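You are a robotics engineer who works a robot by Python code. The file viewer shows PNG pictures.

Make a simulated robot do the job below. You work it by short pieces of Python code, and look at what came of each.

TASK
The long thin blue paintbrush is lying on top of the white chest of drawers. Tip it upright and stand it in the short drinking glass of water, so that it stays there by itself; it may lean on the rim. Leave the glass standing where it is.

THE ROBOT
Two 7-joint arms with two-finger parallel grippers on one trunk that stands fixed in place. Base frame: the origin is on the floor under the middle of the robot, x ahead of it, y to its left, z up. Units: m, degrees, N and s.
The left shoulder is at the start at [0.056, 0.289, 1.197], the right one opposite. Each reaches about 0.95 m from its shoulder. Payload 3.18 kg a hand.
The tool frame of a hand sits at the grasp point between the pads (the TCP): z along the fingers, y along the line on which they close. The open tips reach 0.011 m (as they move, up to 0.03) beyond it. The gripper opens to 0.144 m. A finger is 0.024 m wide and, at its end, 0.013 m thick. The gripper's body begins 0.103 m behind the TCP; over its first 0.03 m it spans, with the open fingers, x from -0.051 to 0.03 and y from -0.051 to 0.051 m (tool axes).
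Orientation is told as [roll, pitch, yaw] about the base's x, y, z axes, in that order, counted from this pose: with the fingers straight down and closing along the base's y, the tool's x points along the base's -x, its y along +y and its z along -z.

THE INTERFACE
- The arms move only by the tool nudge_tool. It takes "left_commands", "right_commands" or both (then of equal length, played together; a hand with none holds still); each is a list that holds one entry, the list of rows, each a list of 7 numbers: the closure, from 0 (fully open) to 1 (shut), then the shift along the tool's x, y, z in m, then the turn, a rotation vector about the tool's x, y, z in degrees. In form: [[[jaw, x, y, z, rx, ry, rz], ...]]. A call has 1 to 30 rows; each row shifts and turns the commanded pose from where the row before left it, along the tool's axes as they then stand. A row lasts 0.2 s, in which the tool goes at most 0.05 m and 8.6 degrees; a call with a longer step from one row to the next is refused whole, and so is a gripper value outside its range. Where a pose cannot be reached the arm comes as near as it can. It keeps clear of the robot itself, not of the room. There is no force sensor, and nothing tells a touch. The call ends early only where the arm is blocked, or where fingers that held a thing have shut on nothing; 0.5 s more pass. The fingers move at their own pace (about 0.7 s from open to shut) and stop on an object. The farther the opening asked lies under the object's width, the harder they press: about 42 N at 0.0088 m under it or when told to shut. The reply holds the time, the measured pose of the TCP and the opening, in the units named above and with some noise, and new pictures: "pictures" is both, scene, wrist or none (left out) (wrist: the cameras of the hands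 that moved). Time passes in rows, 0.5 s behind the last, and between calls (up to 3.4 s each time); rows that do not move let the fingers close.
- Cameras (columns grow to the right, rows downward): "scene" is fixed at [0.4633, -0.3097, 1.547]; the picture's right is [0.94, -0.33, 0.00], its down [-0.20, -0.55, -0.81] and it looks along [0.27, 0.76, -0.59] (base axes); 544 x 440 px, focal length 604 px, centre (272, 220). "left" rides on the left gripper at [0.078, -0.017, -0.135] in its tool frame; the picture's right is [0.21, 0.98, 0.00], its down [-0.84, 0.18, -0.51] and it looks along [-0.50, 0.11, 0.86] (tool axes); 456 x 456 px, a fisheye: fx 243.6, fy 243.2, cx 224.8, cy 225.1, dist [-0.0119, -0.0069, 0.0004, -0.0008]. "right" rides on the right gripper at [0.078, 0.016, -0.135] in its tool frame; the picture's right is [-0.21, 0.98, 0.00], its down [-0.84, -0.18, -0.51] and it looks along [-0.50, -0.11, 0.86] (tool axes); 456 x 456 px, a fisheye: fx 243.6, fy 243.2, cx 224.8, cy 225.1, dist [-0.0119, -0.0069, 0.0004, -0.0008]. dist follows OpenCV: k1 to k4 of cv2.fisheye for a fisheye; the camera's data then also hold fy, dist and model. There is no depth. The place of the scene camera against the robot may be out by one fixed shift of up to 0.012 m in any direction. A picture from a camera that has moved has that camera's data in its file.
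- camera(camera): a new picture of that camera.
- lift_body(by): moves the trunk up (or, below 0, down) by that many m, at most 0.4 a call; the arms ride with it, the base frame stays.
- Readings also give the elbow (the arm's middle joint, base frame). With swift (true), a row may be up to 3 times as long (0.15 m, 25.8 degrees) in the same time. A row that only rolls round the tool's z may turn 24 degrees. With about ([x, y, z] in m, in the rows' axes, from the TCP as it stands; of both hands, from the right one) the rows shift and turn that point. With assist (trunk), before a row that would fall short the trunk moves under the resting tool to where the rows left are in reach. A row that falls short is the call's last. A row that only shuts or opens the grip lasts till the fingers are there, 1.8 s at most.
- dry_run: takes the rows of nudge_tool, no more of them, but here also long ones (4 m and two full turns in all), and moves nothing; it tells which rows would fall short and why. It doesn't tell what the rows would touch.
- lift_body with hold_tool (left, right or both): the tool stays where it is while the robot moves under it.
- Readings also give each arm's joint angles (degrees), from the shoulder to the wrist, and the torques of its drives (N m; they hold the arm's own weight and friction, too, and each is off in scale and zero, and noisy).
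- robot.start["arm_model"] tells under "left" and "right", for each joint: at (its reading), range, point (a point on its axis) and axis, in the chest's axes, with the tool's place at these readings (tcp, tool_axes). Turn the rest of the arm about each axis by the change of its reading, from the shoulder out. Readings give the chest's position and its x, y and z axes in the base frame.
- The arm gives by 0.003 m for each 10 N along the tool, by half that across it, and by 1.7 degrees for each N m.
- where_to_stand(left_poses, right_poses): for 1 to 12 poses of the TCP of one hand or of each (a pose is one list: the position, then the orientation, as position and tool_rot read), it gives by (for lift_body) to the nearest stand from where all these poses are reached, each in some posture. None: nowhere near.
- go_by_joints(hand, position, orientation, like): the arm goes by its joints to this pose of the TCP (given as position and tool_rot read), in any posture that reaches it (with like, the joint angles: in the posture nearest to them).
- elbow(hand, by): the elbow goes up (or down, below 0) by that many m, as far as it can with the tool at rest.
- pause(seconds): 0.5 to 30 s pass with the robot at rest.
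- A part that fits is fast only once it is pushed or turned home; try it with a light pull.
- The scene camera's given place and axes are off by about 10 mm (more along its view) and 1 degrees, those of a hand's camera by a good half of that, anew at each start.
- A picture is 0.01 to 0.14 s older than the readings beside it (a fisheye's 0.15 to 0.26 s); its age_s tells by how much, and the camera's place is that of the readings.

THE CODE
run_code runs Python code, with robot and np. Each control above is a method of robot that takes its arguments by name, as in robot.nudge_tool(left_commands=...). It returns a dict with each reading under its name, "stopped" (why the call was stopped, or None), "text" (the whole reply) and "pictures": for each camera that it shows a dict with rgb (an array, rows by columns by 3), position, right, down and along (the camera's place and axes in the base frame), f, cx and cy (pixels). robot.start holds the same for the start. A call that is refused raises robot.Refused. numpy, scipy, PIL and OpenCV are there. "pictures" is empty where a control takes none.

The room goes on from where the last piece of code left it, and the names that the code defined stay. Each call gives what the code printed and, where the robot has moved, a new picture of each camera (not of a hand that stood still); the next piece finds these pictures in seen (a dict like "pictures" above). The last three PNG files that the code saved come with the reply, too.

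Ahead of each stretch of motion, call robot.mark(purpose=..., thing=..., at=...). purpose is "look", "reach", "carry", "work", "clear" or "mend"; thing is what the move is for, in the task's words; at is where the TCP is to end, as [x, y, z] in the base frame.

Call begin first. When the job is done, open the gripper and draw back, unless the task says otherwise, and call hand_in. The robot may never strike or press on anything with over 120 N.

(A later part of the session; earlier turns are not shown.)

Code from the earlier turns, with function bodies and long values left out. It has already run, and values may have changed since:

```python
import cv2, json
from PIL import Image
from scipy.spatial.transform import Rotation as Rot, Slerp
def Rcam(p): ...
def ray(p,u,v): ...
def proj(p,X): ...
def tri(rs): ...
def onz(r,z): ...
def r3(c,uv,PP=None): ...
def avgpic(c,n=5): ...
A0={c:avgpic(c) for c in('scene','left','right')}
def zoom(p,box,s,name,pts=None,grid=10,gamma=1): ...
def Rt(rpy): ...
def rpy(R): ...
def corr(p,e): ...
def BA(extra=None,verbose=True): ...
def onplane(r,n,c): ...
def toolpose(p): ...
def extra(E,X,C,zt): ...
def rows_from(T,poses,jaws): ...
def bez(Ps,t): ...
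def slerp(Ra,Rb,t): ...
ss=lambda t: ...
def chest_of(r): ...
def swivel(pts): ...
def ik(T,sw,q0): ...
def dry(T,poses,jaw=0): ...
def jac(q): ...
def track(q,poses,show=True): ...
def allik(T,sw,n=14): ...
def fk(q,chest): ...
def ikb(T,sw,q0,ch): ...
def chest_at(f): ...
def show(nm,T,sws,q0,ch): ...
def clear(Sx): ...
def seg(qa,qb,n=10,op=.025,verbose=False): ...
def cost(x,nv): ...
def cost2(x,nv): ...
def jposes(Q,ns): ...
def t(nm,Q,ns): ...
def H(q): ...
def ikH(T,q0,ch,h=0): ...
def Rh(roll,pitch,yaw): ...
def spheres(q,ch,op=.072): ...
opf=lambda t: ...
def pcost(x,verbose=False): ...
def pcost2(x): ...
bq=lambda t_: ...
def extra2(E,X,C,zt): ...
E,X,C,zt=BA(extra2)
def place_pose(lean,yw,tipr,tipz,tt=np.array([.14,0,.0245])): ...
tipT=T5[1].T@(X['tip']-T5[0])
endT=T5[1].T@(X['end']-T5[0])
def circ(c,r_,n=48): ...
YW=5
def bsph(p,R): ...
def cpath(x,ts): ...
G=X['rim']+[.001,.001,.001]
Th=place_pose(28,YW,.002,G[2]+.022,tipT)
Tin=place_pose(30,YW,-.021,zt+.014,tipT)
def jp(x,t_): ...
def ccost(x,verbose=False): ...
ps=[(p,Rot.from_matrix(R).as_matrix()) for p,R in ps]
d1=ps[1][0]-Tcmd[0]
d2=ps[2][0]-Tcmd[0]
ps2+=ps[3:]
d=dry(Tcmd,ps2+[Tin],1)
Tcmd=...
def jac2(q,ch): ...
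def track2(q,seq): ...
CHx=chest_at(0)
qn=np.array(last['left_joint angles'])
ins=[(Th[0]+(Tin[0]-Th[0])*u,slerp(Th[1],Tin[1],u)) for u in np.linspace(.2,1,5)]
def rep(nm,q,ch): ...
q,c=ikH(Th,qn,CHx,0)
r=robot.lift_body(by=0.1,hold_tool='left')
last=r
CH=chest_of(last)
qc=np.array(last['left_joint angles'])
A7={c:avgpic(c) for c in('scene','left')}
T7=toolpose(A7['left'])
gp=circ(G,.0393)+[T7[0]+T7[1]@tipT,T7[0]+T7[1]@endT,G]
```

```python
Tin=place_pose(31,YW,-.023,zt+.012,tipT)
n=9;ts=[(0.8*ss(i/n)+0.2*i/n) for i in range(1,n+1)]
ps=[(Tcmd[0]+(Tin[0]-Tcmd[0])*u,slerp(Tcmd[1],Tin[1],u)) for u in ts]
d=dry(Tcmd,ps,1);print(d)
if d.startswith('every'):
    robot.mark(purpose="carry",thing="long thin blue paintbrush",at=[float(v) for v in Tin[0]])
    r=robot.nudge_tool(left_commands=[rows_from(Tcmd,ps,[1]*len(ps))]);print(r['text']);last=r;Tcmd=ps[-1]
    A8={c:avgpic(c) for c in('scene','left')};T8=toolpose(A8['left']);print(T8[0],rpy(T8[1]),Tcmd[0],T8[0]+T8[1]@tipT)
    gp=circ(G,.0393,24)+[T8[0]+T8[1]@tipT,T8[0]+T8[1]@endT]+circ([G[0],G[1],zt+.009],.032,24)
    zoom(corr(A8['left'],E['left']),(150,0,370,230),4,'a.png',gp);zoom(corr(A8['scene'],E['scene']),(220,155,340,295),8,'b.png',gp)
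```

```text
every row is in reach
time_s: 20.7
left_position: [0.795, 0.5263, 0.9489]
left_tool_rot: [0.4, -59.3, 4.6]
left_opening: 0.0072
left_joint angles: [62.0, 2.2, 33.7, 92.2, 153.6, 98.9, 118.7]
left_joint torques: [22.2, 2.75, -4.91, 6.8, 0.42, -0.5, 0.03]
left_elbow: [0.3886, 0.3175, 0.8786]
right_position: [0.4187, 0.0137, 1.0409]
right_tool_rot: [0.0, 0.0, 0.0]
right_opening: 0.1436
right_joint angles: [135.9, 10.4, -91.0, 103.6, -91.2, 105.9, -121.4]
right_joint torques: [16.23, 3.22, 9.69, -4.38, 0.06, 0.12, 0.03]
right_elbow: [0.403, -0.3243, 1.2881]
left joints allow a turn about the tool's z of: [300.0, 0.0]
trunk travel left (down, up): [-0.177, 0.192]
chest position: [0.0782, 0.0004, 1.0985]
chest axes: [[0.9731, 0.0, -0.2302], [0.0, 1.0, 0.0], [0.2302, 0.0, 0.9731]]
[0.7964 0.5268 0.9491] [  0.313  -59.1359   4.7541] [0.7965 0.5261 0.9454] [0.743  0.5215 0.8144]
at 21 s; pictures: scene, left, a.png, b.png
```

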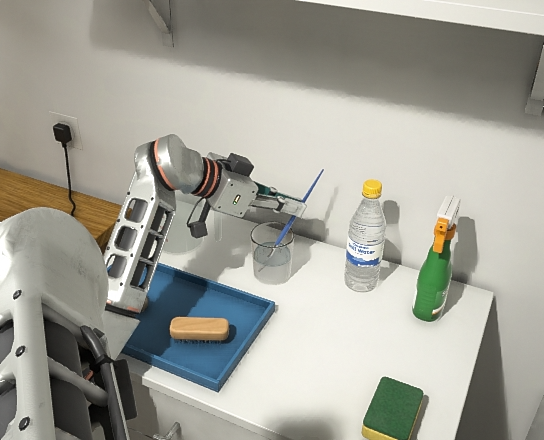

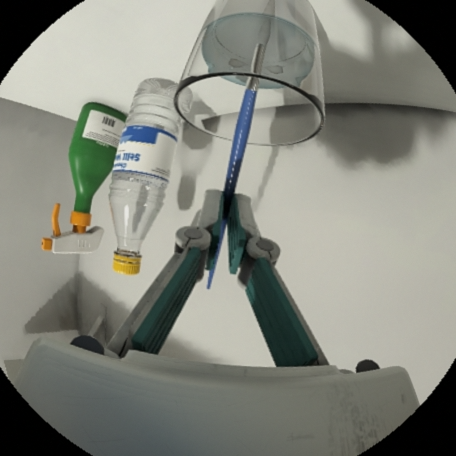

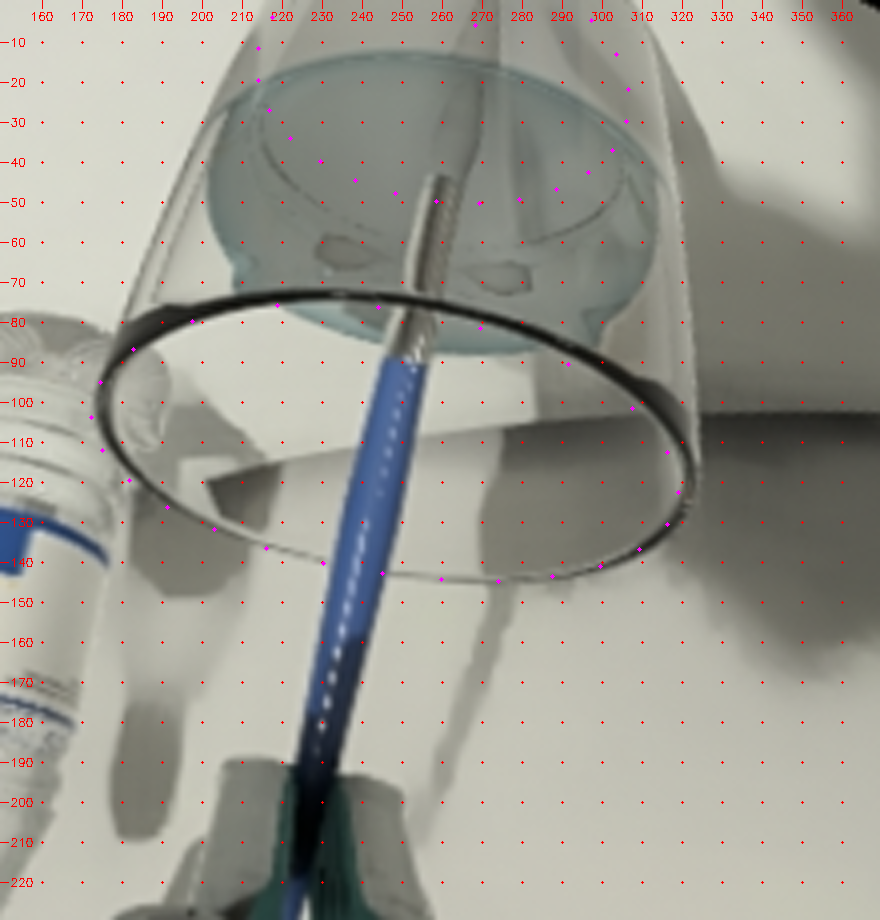

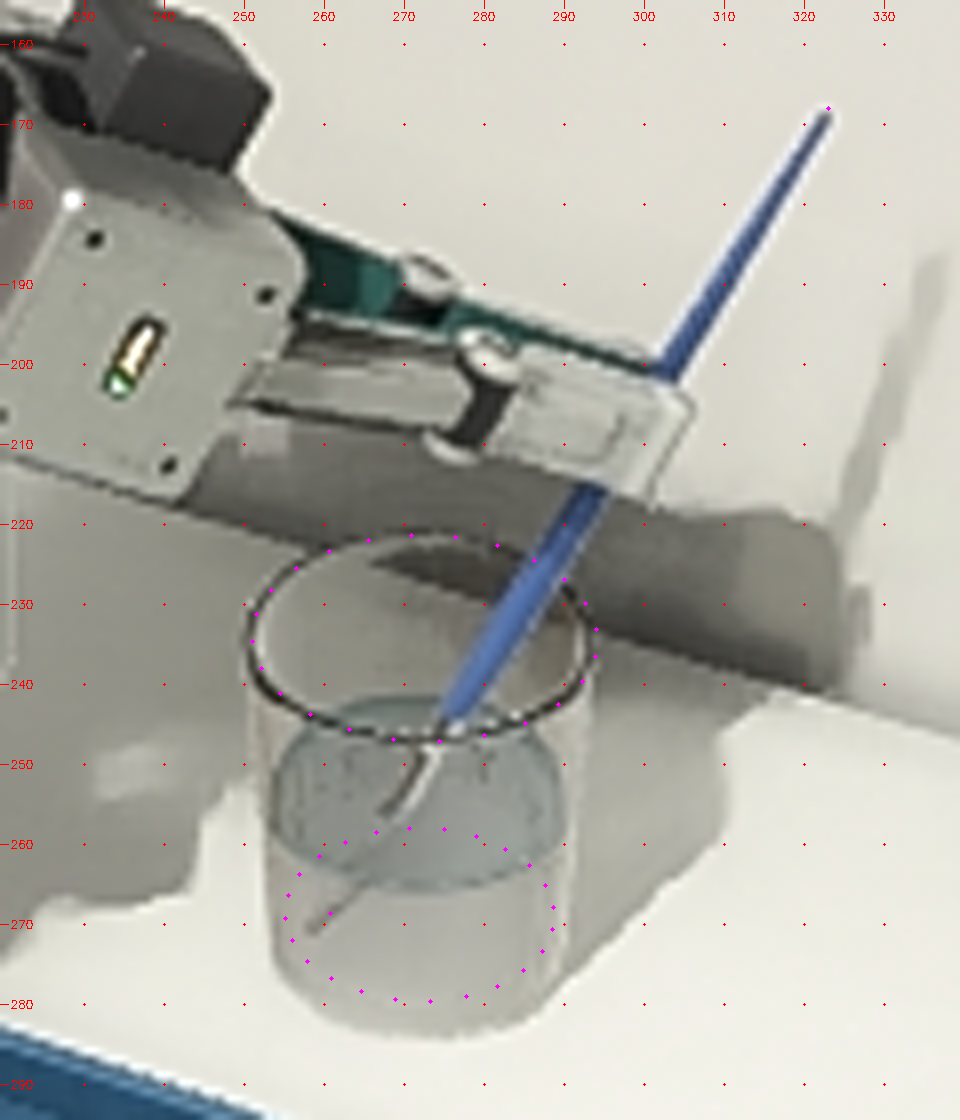

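```python
a=A0['scene']['rgb'][212:292,240:304];b=A8['scene']['rgb'][212:292,240:304]
ga=cv2.cvtColor(a,cv2.COLOR_RGB2GRAY);gb=cv2.cvtColor(b,cv2.COLOR_RGB2GRAY)
Image.fromarray(cv2.resize(np.hstack([a,b,np.dstack([ga,gb,gb])]),None,fx=8,fy=8,interpolation=cv2.INTER_CUBIC)).save('a.png')
CH=chest_of(last);qc=np.array(last['left_joint angles']);rep('now',qc,CH);print(fk(qc,CH)[0])
Tout=(Tcmd[0]-.085*Tcmd[1][:,2]+[0,0,.045],Tcmd[1])
n=8;ts=[(0.7*ss(i/n)+0.3*i/n) for i in range(1,n+1)]
pout=[(bez([Tcmd[0],Tcmd[0]-.045*Tcmd[1][:,2],Tout[0]],u),Tcmd[1]) for u in ts]
print(dry(Tcmd,pout,.7));rep('out',track2(qc,[(T,CH) for T in pout])[-1],CH)
```

```text
now [ 62.   2.  34.  92. 154.  99. 119.] -5.6 [0.388 0.32  0.874] {'chest': 0.049, 'tray': 0.063, 'nail': 0.088, 'rarm': 0.139}
[0.7959 0.5271 0.9484]
every row is in reach
out [ 62.  10.  26. 107. 147. 124. 116.] -6.9 [0.383 0.369 0.88 ] {'chest': 0.033, 'tray': 0.039, 'nail': 0.1, 'rarm': 0.184}
at 21 s; pictures: scene, a.png
```

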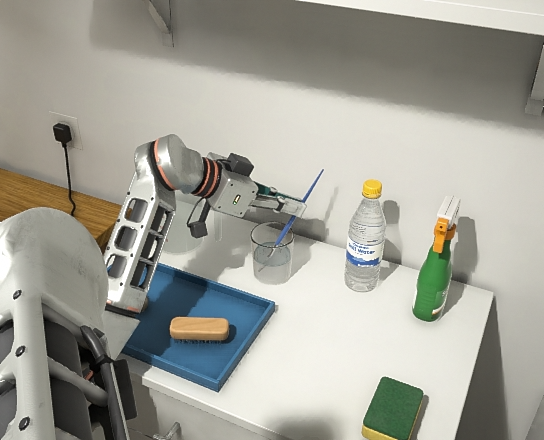

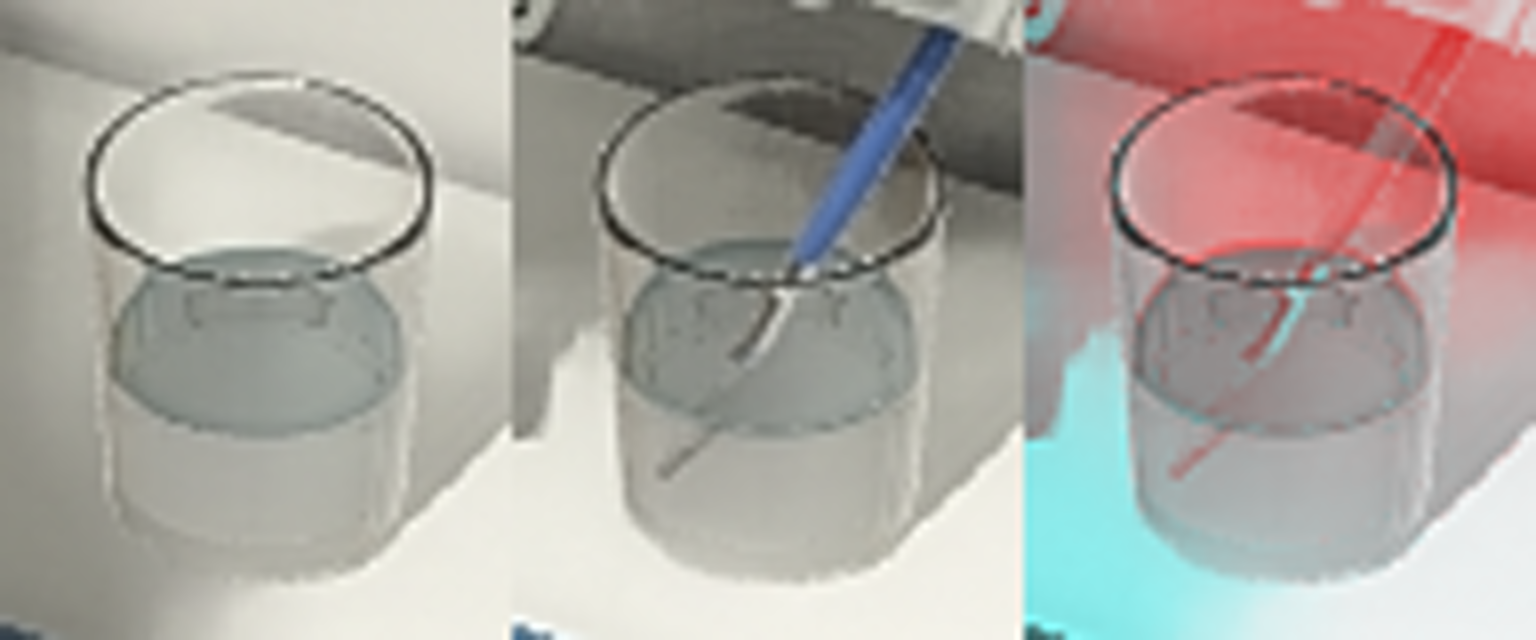

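```python
robot.mark(purpose="clear",thing="long thin blue paintbrush",at=[float(v) for v in Tcmd[0]])
r=robot.nudge_tool(left_commands=[[[.9,0,0,0,0,0,0],[.72,0,0,0,0,0,0]]]);print(r['text']);last=r
A9={c:avgpic(c) for c in('scene','left')}
zoom(A9['left'],(150,0,370,300),3,'a.png');zoom(A9['scene'],(220,155,360,295),7,'b.png')
CH=chest_of(last);qc=np.array(last['left_joint angles'])
for dv in([-.04,0,.11],[-.03,-.015,.12]):
    Tout=(Tcmd[0]+dv,Tcmd[1])
    pout=[(bez([Tcmd[0],Tcmd[0]+[-.022,-.002,.035],Tout[0]],u),Tcmd[1]) for u in ts]
    print(dry(Tcmd,pout,.6))
    for k,q in enumerate(track2(qc,[(T,CH) for T in pout])):
        if k%2:
            rep('out',q,CH);sw=swivel(fk(q,CH)[2]);rep('   drift',ik(pout[k],sw-20,q)[0],CH)
```

```text
time_s: 21.9
left_position: [0.7962, 0.5261, 0.947]
left_tool_rot: [0.4, -59.2, 4.7]
left_opening: 0.04
left_joint angles: [62.1, 2.1, 33.7, 92.0, 153.5, 98.8, 118.8]
left_joint torques: [22.2, 2.36, -4.81, 6.66, 0.58, -0.45, -0.04]
left_elbow: [0.3864, 0.32, 0.8751]
right_position: [0.4187, 0.0137, 1.041]
right_tool_rot: [0.0, 0.0, 0.0]
right_opening: 0.1436
right_joint angles: [135.9, 10.4, -91.0, 103.6, -91.2, 105.9, -121.4]
right_joint torques: [15.99, 3.34, 9.33, -4.41, 0.09, 0.13, 0.03]
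right_elbow: [0.403, -0.3243, 1.2881]
left joints allow a turn about the tool's z of: [300.0, 0.0]
trunk travel left (down, up): [-0.177, 0.192]
chest position: [0.0781, 0.0004, 1.0985]
chest axes: [[0.9732, 0.0, -0.2301], [0.0, 1.0, 0.0], [0.2301, 0.0, 0.9732]]
every row is in reach
out [ 62.   3.  33.  94. 152. 102. 119.] -5.7 [0.388 0.324 0.875] {'chest': 0.048, 'tray': 0.061, 'nail': 0.091, 'rarm': 0.142}
   drift [ 56.  15.  20.  94. 165.  99. 135.] -8.2 [0.355 0.396 0.858] {'chest': 0.016, 'tray': 0.028, 'nail': 0.104, 'rarm': 0.209}
out [ 63.   5.  31.  97. 150. 109. 118.] -6.0 [0.392 0.336 0.883] {'chest': 0.046, 'tray': 0.055, 'nail': 0.098, 'rarm': 0.154}
   drift [ 57.  18.  18.  97. 164. 104. 135.] -8.5 [0.358 0.411 0.868] {'chest': 0.017, 'tray': 0.023, 'nail': 0.115, 'rarm': 0.217}
out [ 66.   8.  28.  98. 148. 116. 118.] -6.3 [0.399 0.354 0.898] {'chest': 0.048, 'tray': 0.05, 'nail': 0.093, 'rarm': 0.17}
   drift [ 60.  22.  15.  98. 164. 111. 136.] -8.9 [0.363 0.43  0.887] {'chest': 0.026, 'tray': 0.022, 'nail': 0.121, 'rarm': 0.227}
out [ 68.  10.  26.  99. 146. 120. 117.] -6.6 [0.404 0.367 0.911] {'chest': 0.054, 'tray': 0.051, 'nail': 0.092, 'rarm': 0.178}
   drift [ 63.  24.  14.  99. 163. 115. 136.] -9.1 [0.368 0.444 0.903] {'chest': 0.039, 'tray': 0.028, 'nail': 0.124, 'rarm': 0.23}
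every row is in reach
out [ 62.   3.  33.  94. 152. 102. 119.] -5.7 [0.388 0.323 0.875] {'chest': 0.048, 'tray': 0.061, 'nail': 0.091, 'rarm': 0.142}
   drift [ 56.  15.  19.  94. 165.  99. 135.] -8.2 [0.355 0.396 0.858] {'chest': 0.016, 'tray': 0.028, 'nail': 0.104, 'rarm': 0.208}
out [ 64.   5.  30.  96. 150. 108. 118.] -5.9 [0.393 0.334 0.884] {'chest': 0.047, 'tray': 0.056, 'nail': 0.098, 'rarm': 0.152}
   drift [ 58.  18.  17.  96. 164. 105. 136.] -8.5 [0.36  0.409 0.87 ] {'chest': 0.018, 'tray': 0.023, 'nail': 0.114, 'rarm': 0.216}
out [ 67.   7.  27.  98. 146. 116. 118.] -6.2 [0.403 0.348 0.903] {'chest': 0.053, 'tray': 0.054, 'nail': 0.092, 'rarm': 0.166}
   drift [ 62.  21.  14.  98. 162. 111. 136.] -8.7 [0.37  0.425 0.892] {'chest': 0.031, 'tray': 0.026, 'nail': 0.116, 'rarm': 0.223}
out [ 70.   9.  24.  98. 144. 120. 119.] -6.4 [0.411 0.358 0.919] {'chest': 0.062, 'tray': 0.058, 'nail': 0.091, 'rarm': 0.171}
   drift [ 65.  23.  12.  98. 161. 115. 137.] -8.9 [0.378 0.436 0.911] {'chest': 0.047, 'tray': 0.035, 'nail': 0.117, 'rarm': 0.225}
at 22 s; pictures: scene, left, a.png, b.png
```

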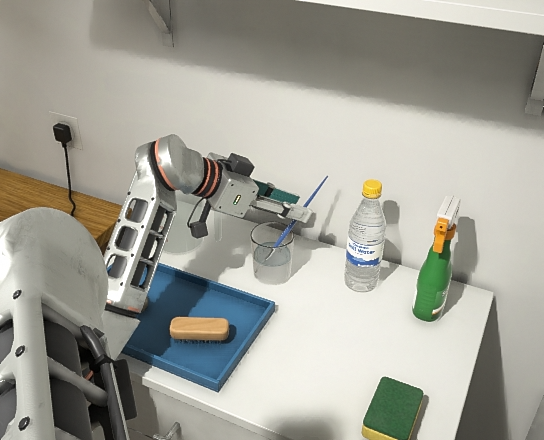

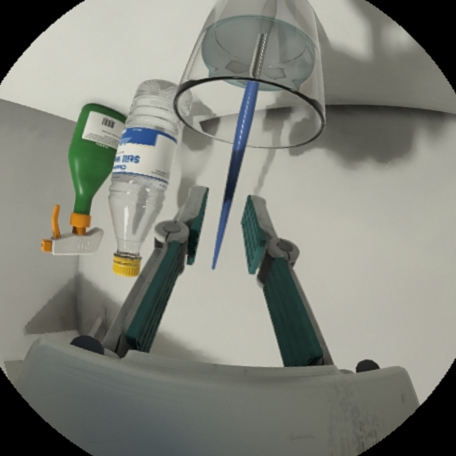

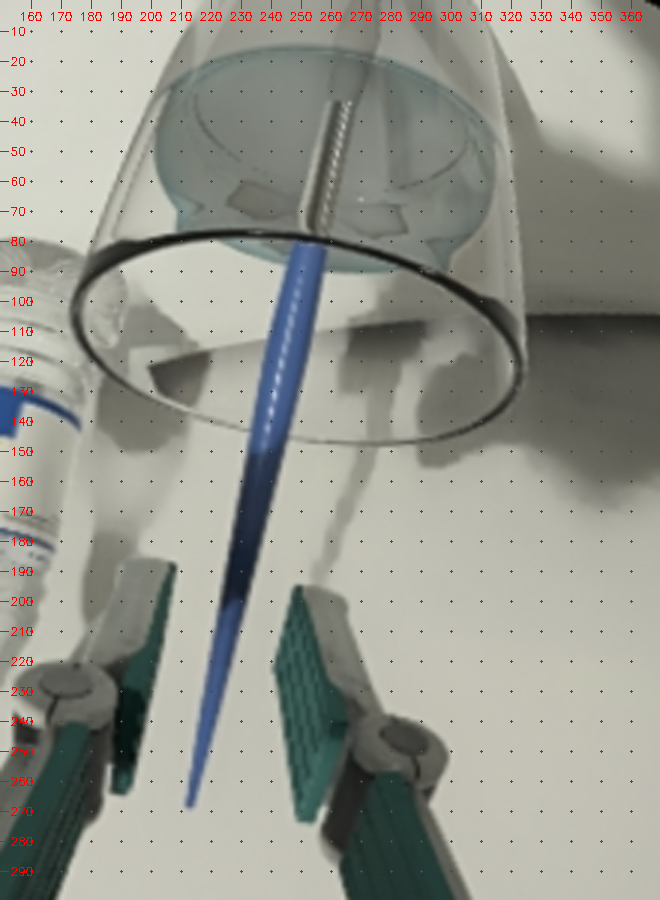

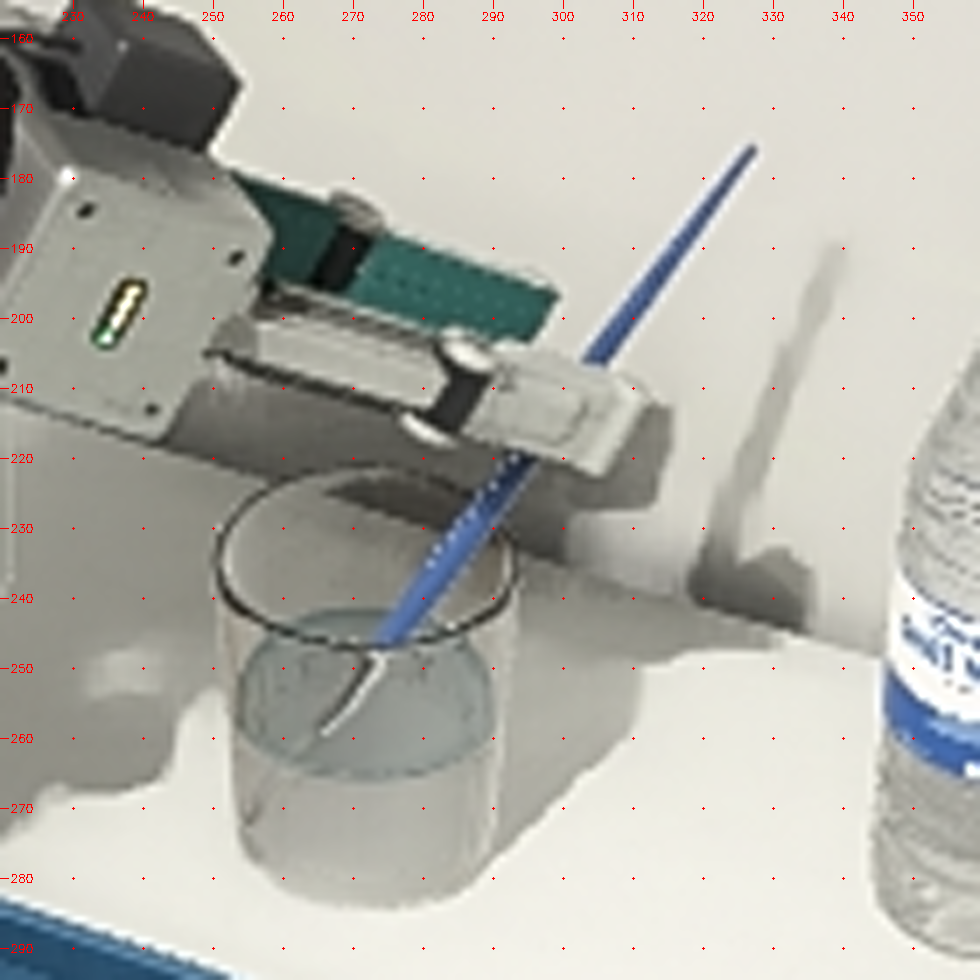

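```python
Tout=(Tcmd[0]+[-.055,-.015,.115],Rh(0,-49,YW))
pout=[(bez([Tcmd[0],Tcmd[0]+[-.022,-.002,.04],Tout[0]],u),slerp(Tcmd[1],Tout[1],u)) for u in ts]
jaws=[.72*(1-ss((u-.2)/.8)) for u in ts]
d=dry(Tcmd,pout,.3);print(d);mc=1
for k,q in enumerate(track2(qc,[(T,CH) for T in pout])):
    for qq in(q,ik(pout[k],swivel(fk(q,CH)[2])-20,q)[0]):
        c=clear(spheres(qq,CH,.072*(1-jaws[k]))[0]);mc=min(mc,min(c.values()))
print(mc)
if d.startswith('every') and mc>.012:
    robot.mark(purpose="clear",thing="long thin blue paintbrush",at=[float(v) for v in Tout[0]])
    r=robot.nudge_tool(left_commands=[rows_from(Tcmd,pout,jaws)]);print(r['text']);last=r;Tcmd=pout[-1]
    A10={c:avgpic(c) for c in('scene','left')}
    zoom(A10['scene'],(220,155,360,295),7,'b.png')
    dd=np.abs(A10['scene']['rgb'].astype(int)-A0['scene']['rgb']).clip(0,63).astype(np.uint8)*4
    Image.fromarray(cv2.resize(np.hstack([A10['scene']['rgb'],dd]),None,fx=1.6,fy=1.6,interpolation=cv2.INTER_CUBIC)).save('c.png')
```

```text
every row is in reach
0.016794563020474426
time_s: 24.0
left_position: [0.7427, 0.5108, 1.0617]
left_tool_rot: [0.0, -49.3, 5.2]
left_opening: 0.141
left_joint angles: [71.4, 16.4, 17.1, 95.9, 136.9, 138.2, 114.0]
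left_joint torques: [22.86, 3.71, 0.03, 4.47, 0.29, -0.34, 0.0]
left_elbow: [0.4102, 0.3997, 0.9356]
right_position: [0.4186, 0.0137, 1.041]
right_tool_rot: [0.0, 0.0, 0.0]
right_opening: 0.1436
right_joint angles: [136.0, 10.4, -91.0, 103.6, -91.2, 105.9, -121.4]
right_joint torques: [16.11, 3.03, 9.73, -4.45, 0.08, 0.11, 0.03]
right_elbow: [0.403, -0.3243, 1.2881]
left joints allow a turn about the tool's z of: [310.0, -80.0]
trunk travel left (down, up): [-0.177, 0.192]
chest position: [0.0781, 0.0004, 1.0984]
chest axes: [[0.9731, 0.0, -0.2303], [0.0, 1.0, 0.0], [0.2303, 0.0, 0.9731]]
at 24 s; pictures: scene, left, b.png, c.png
```

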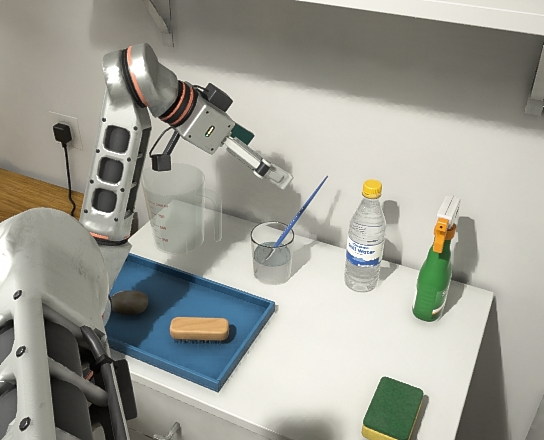

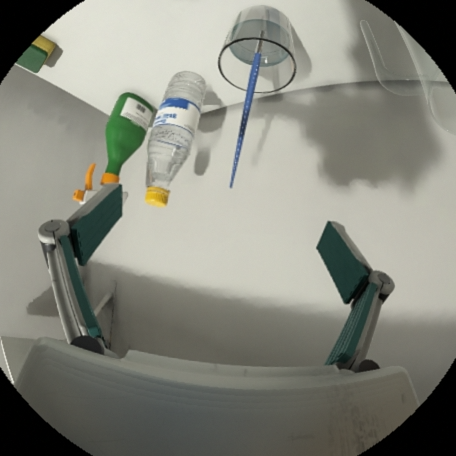

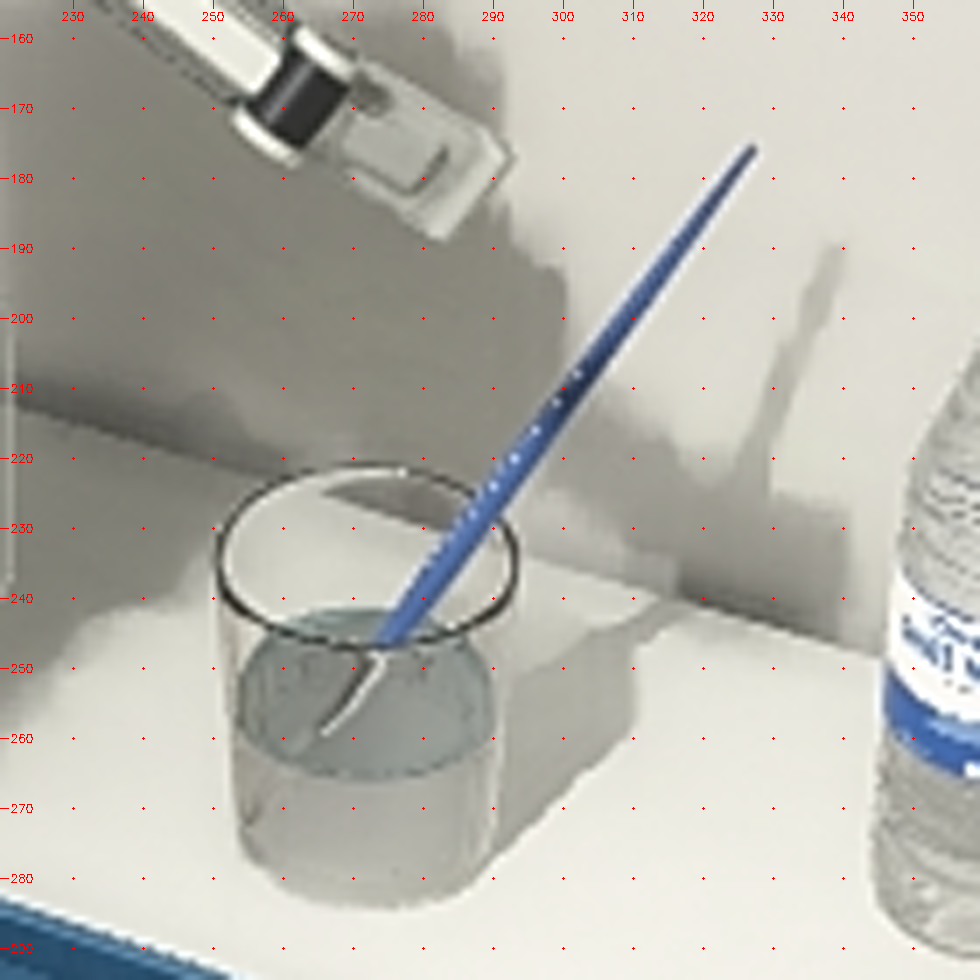

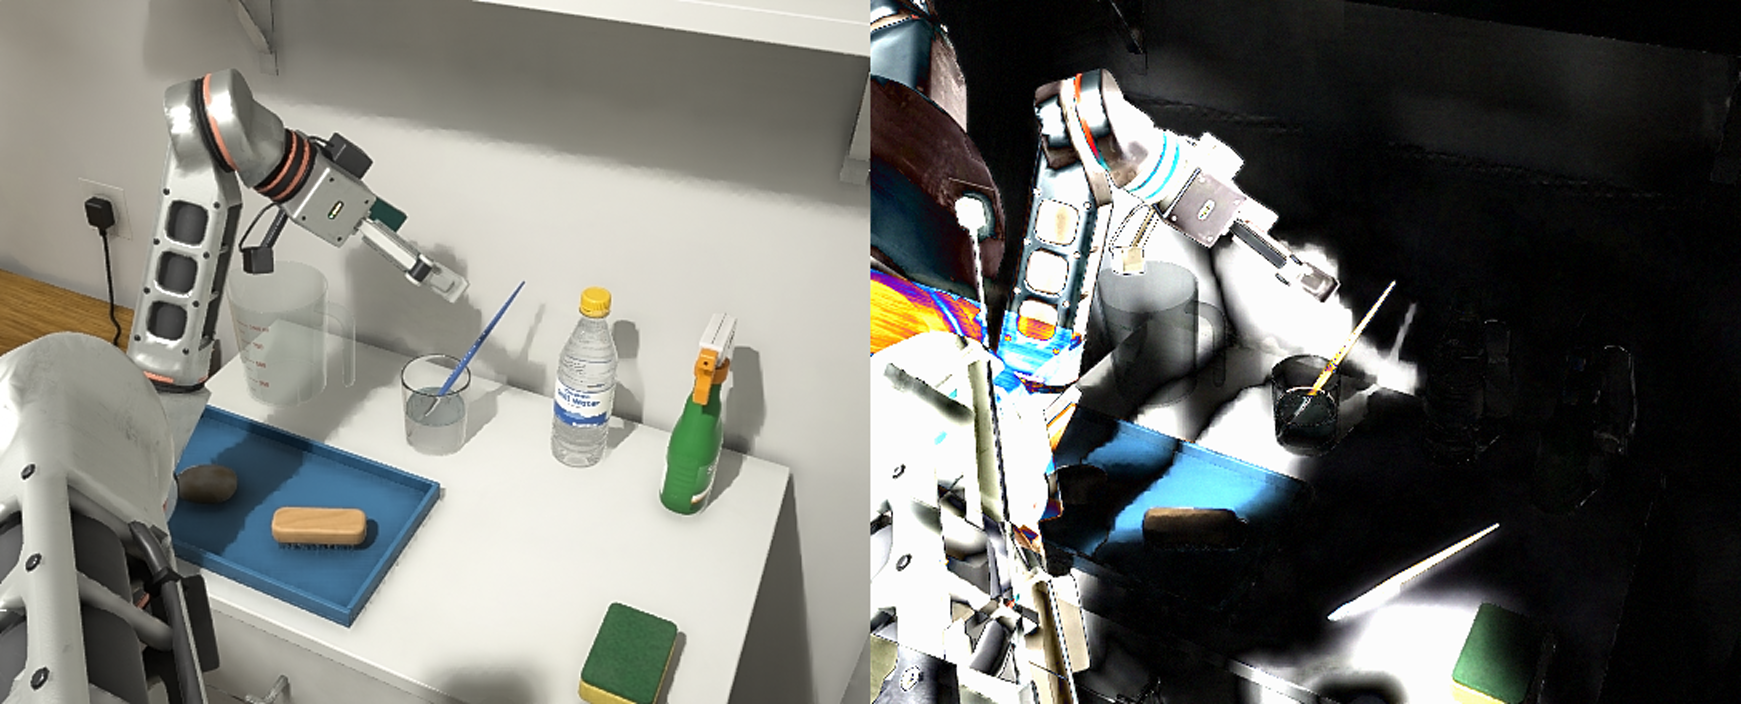

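Request:
hand_in()

```text
Handed in.
```

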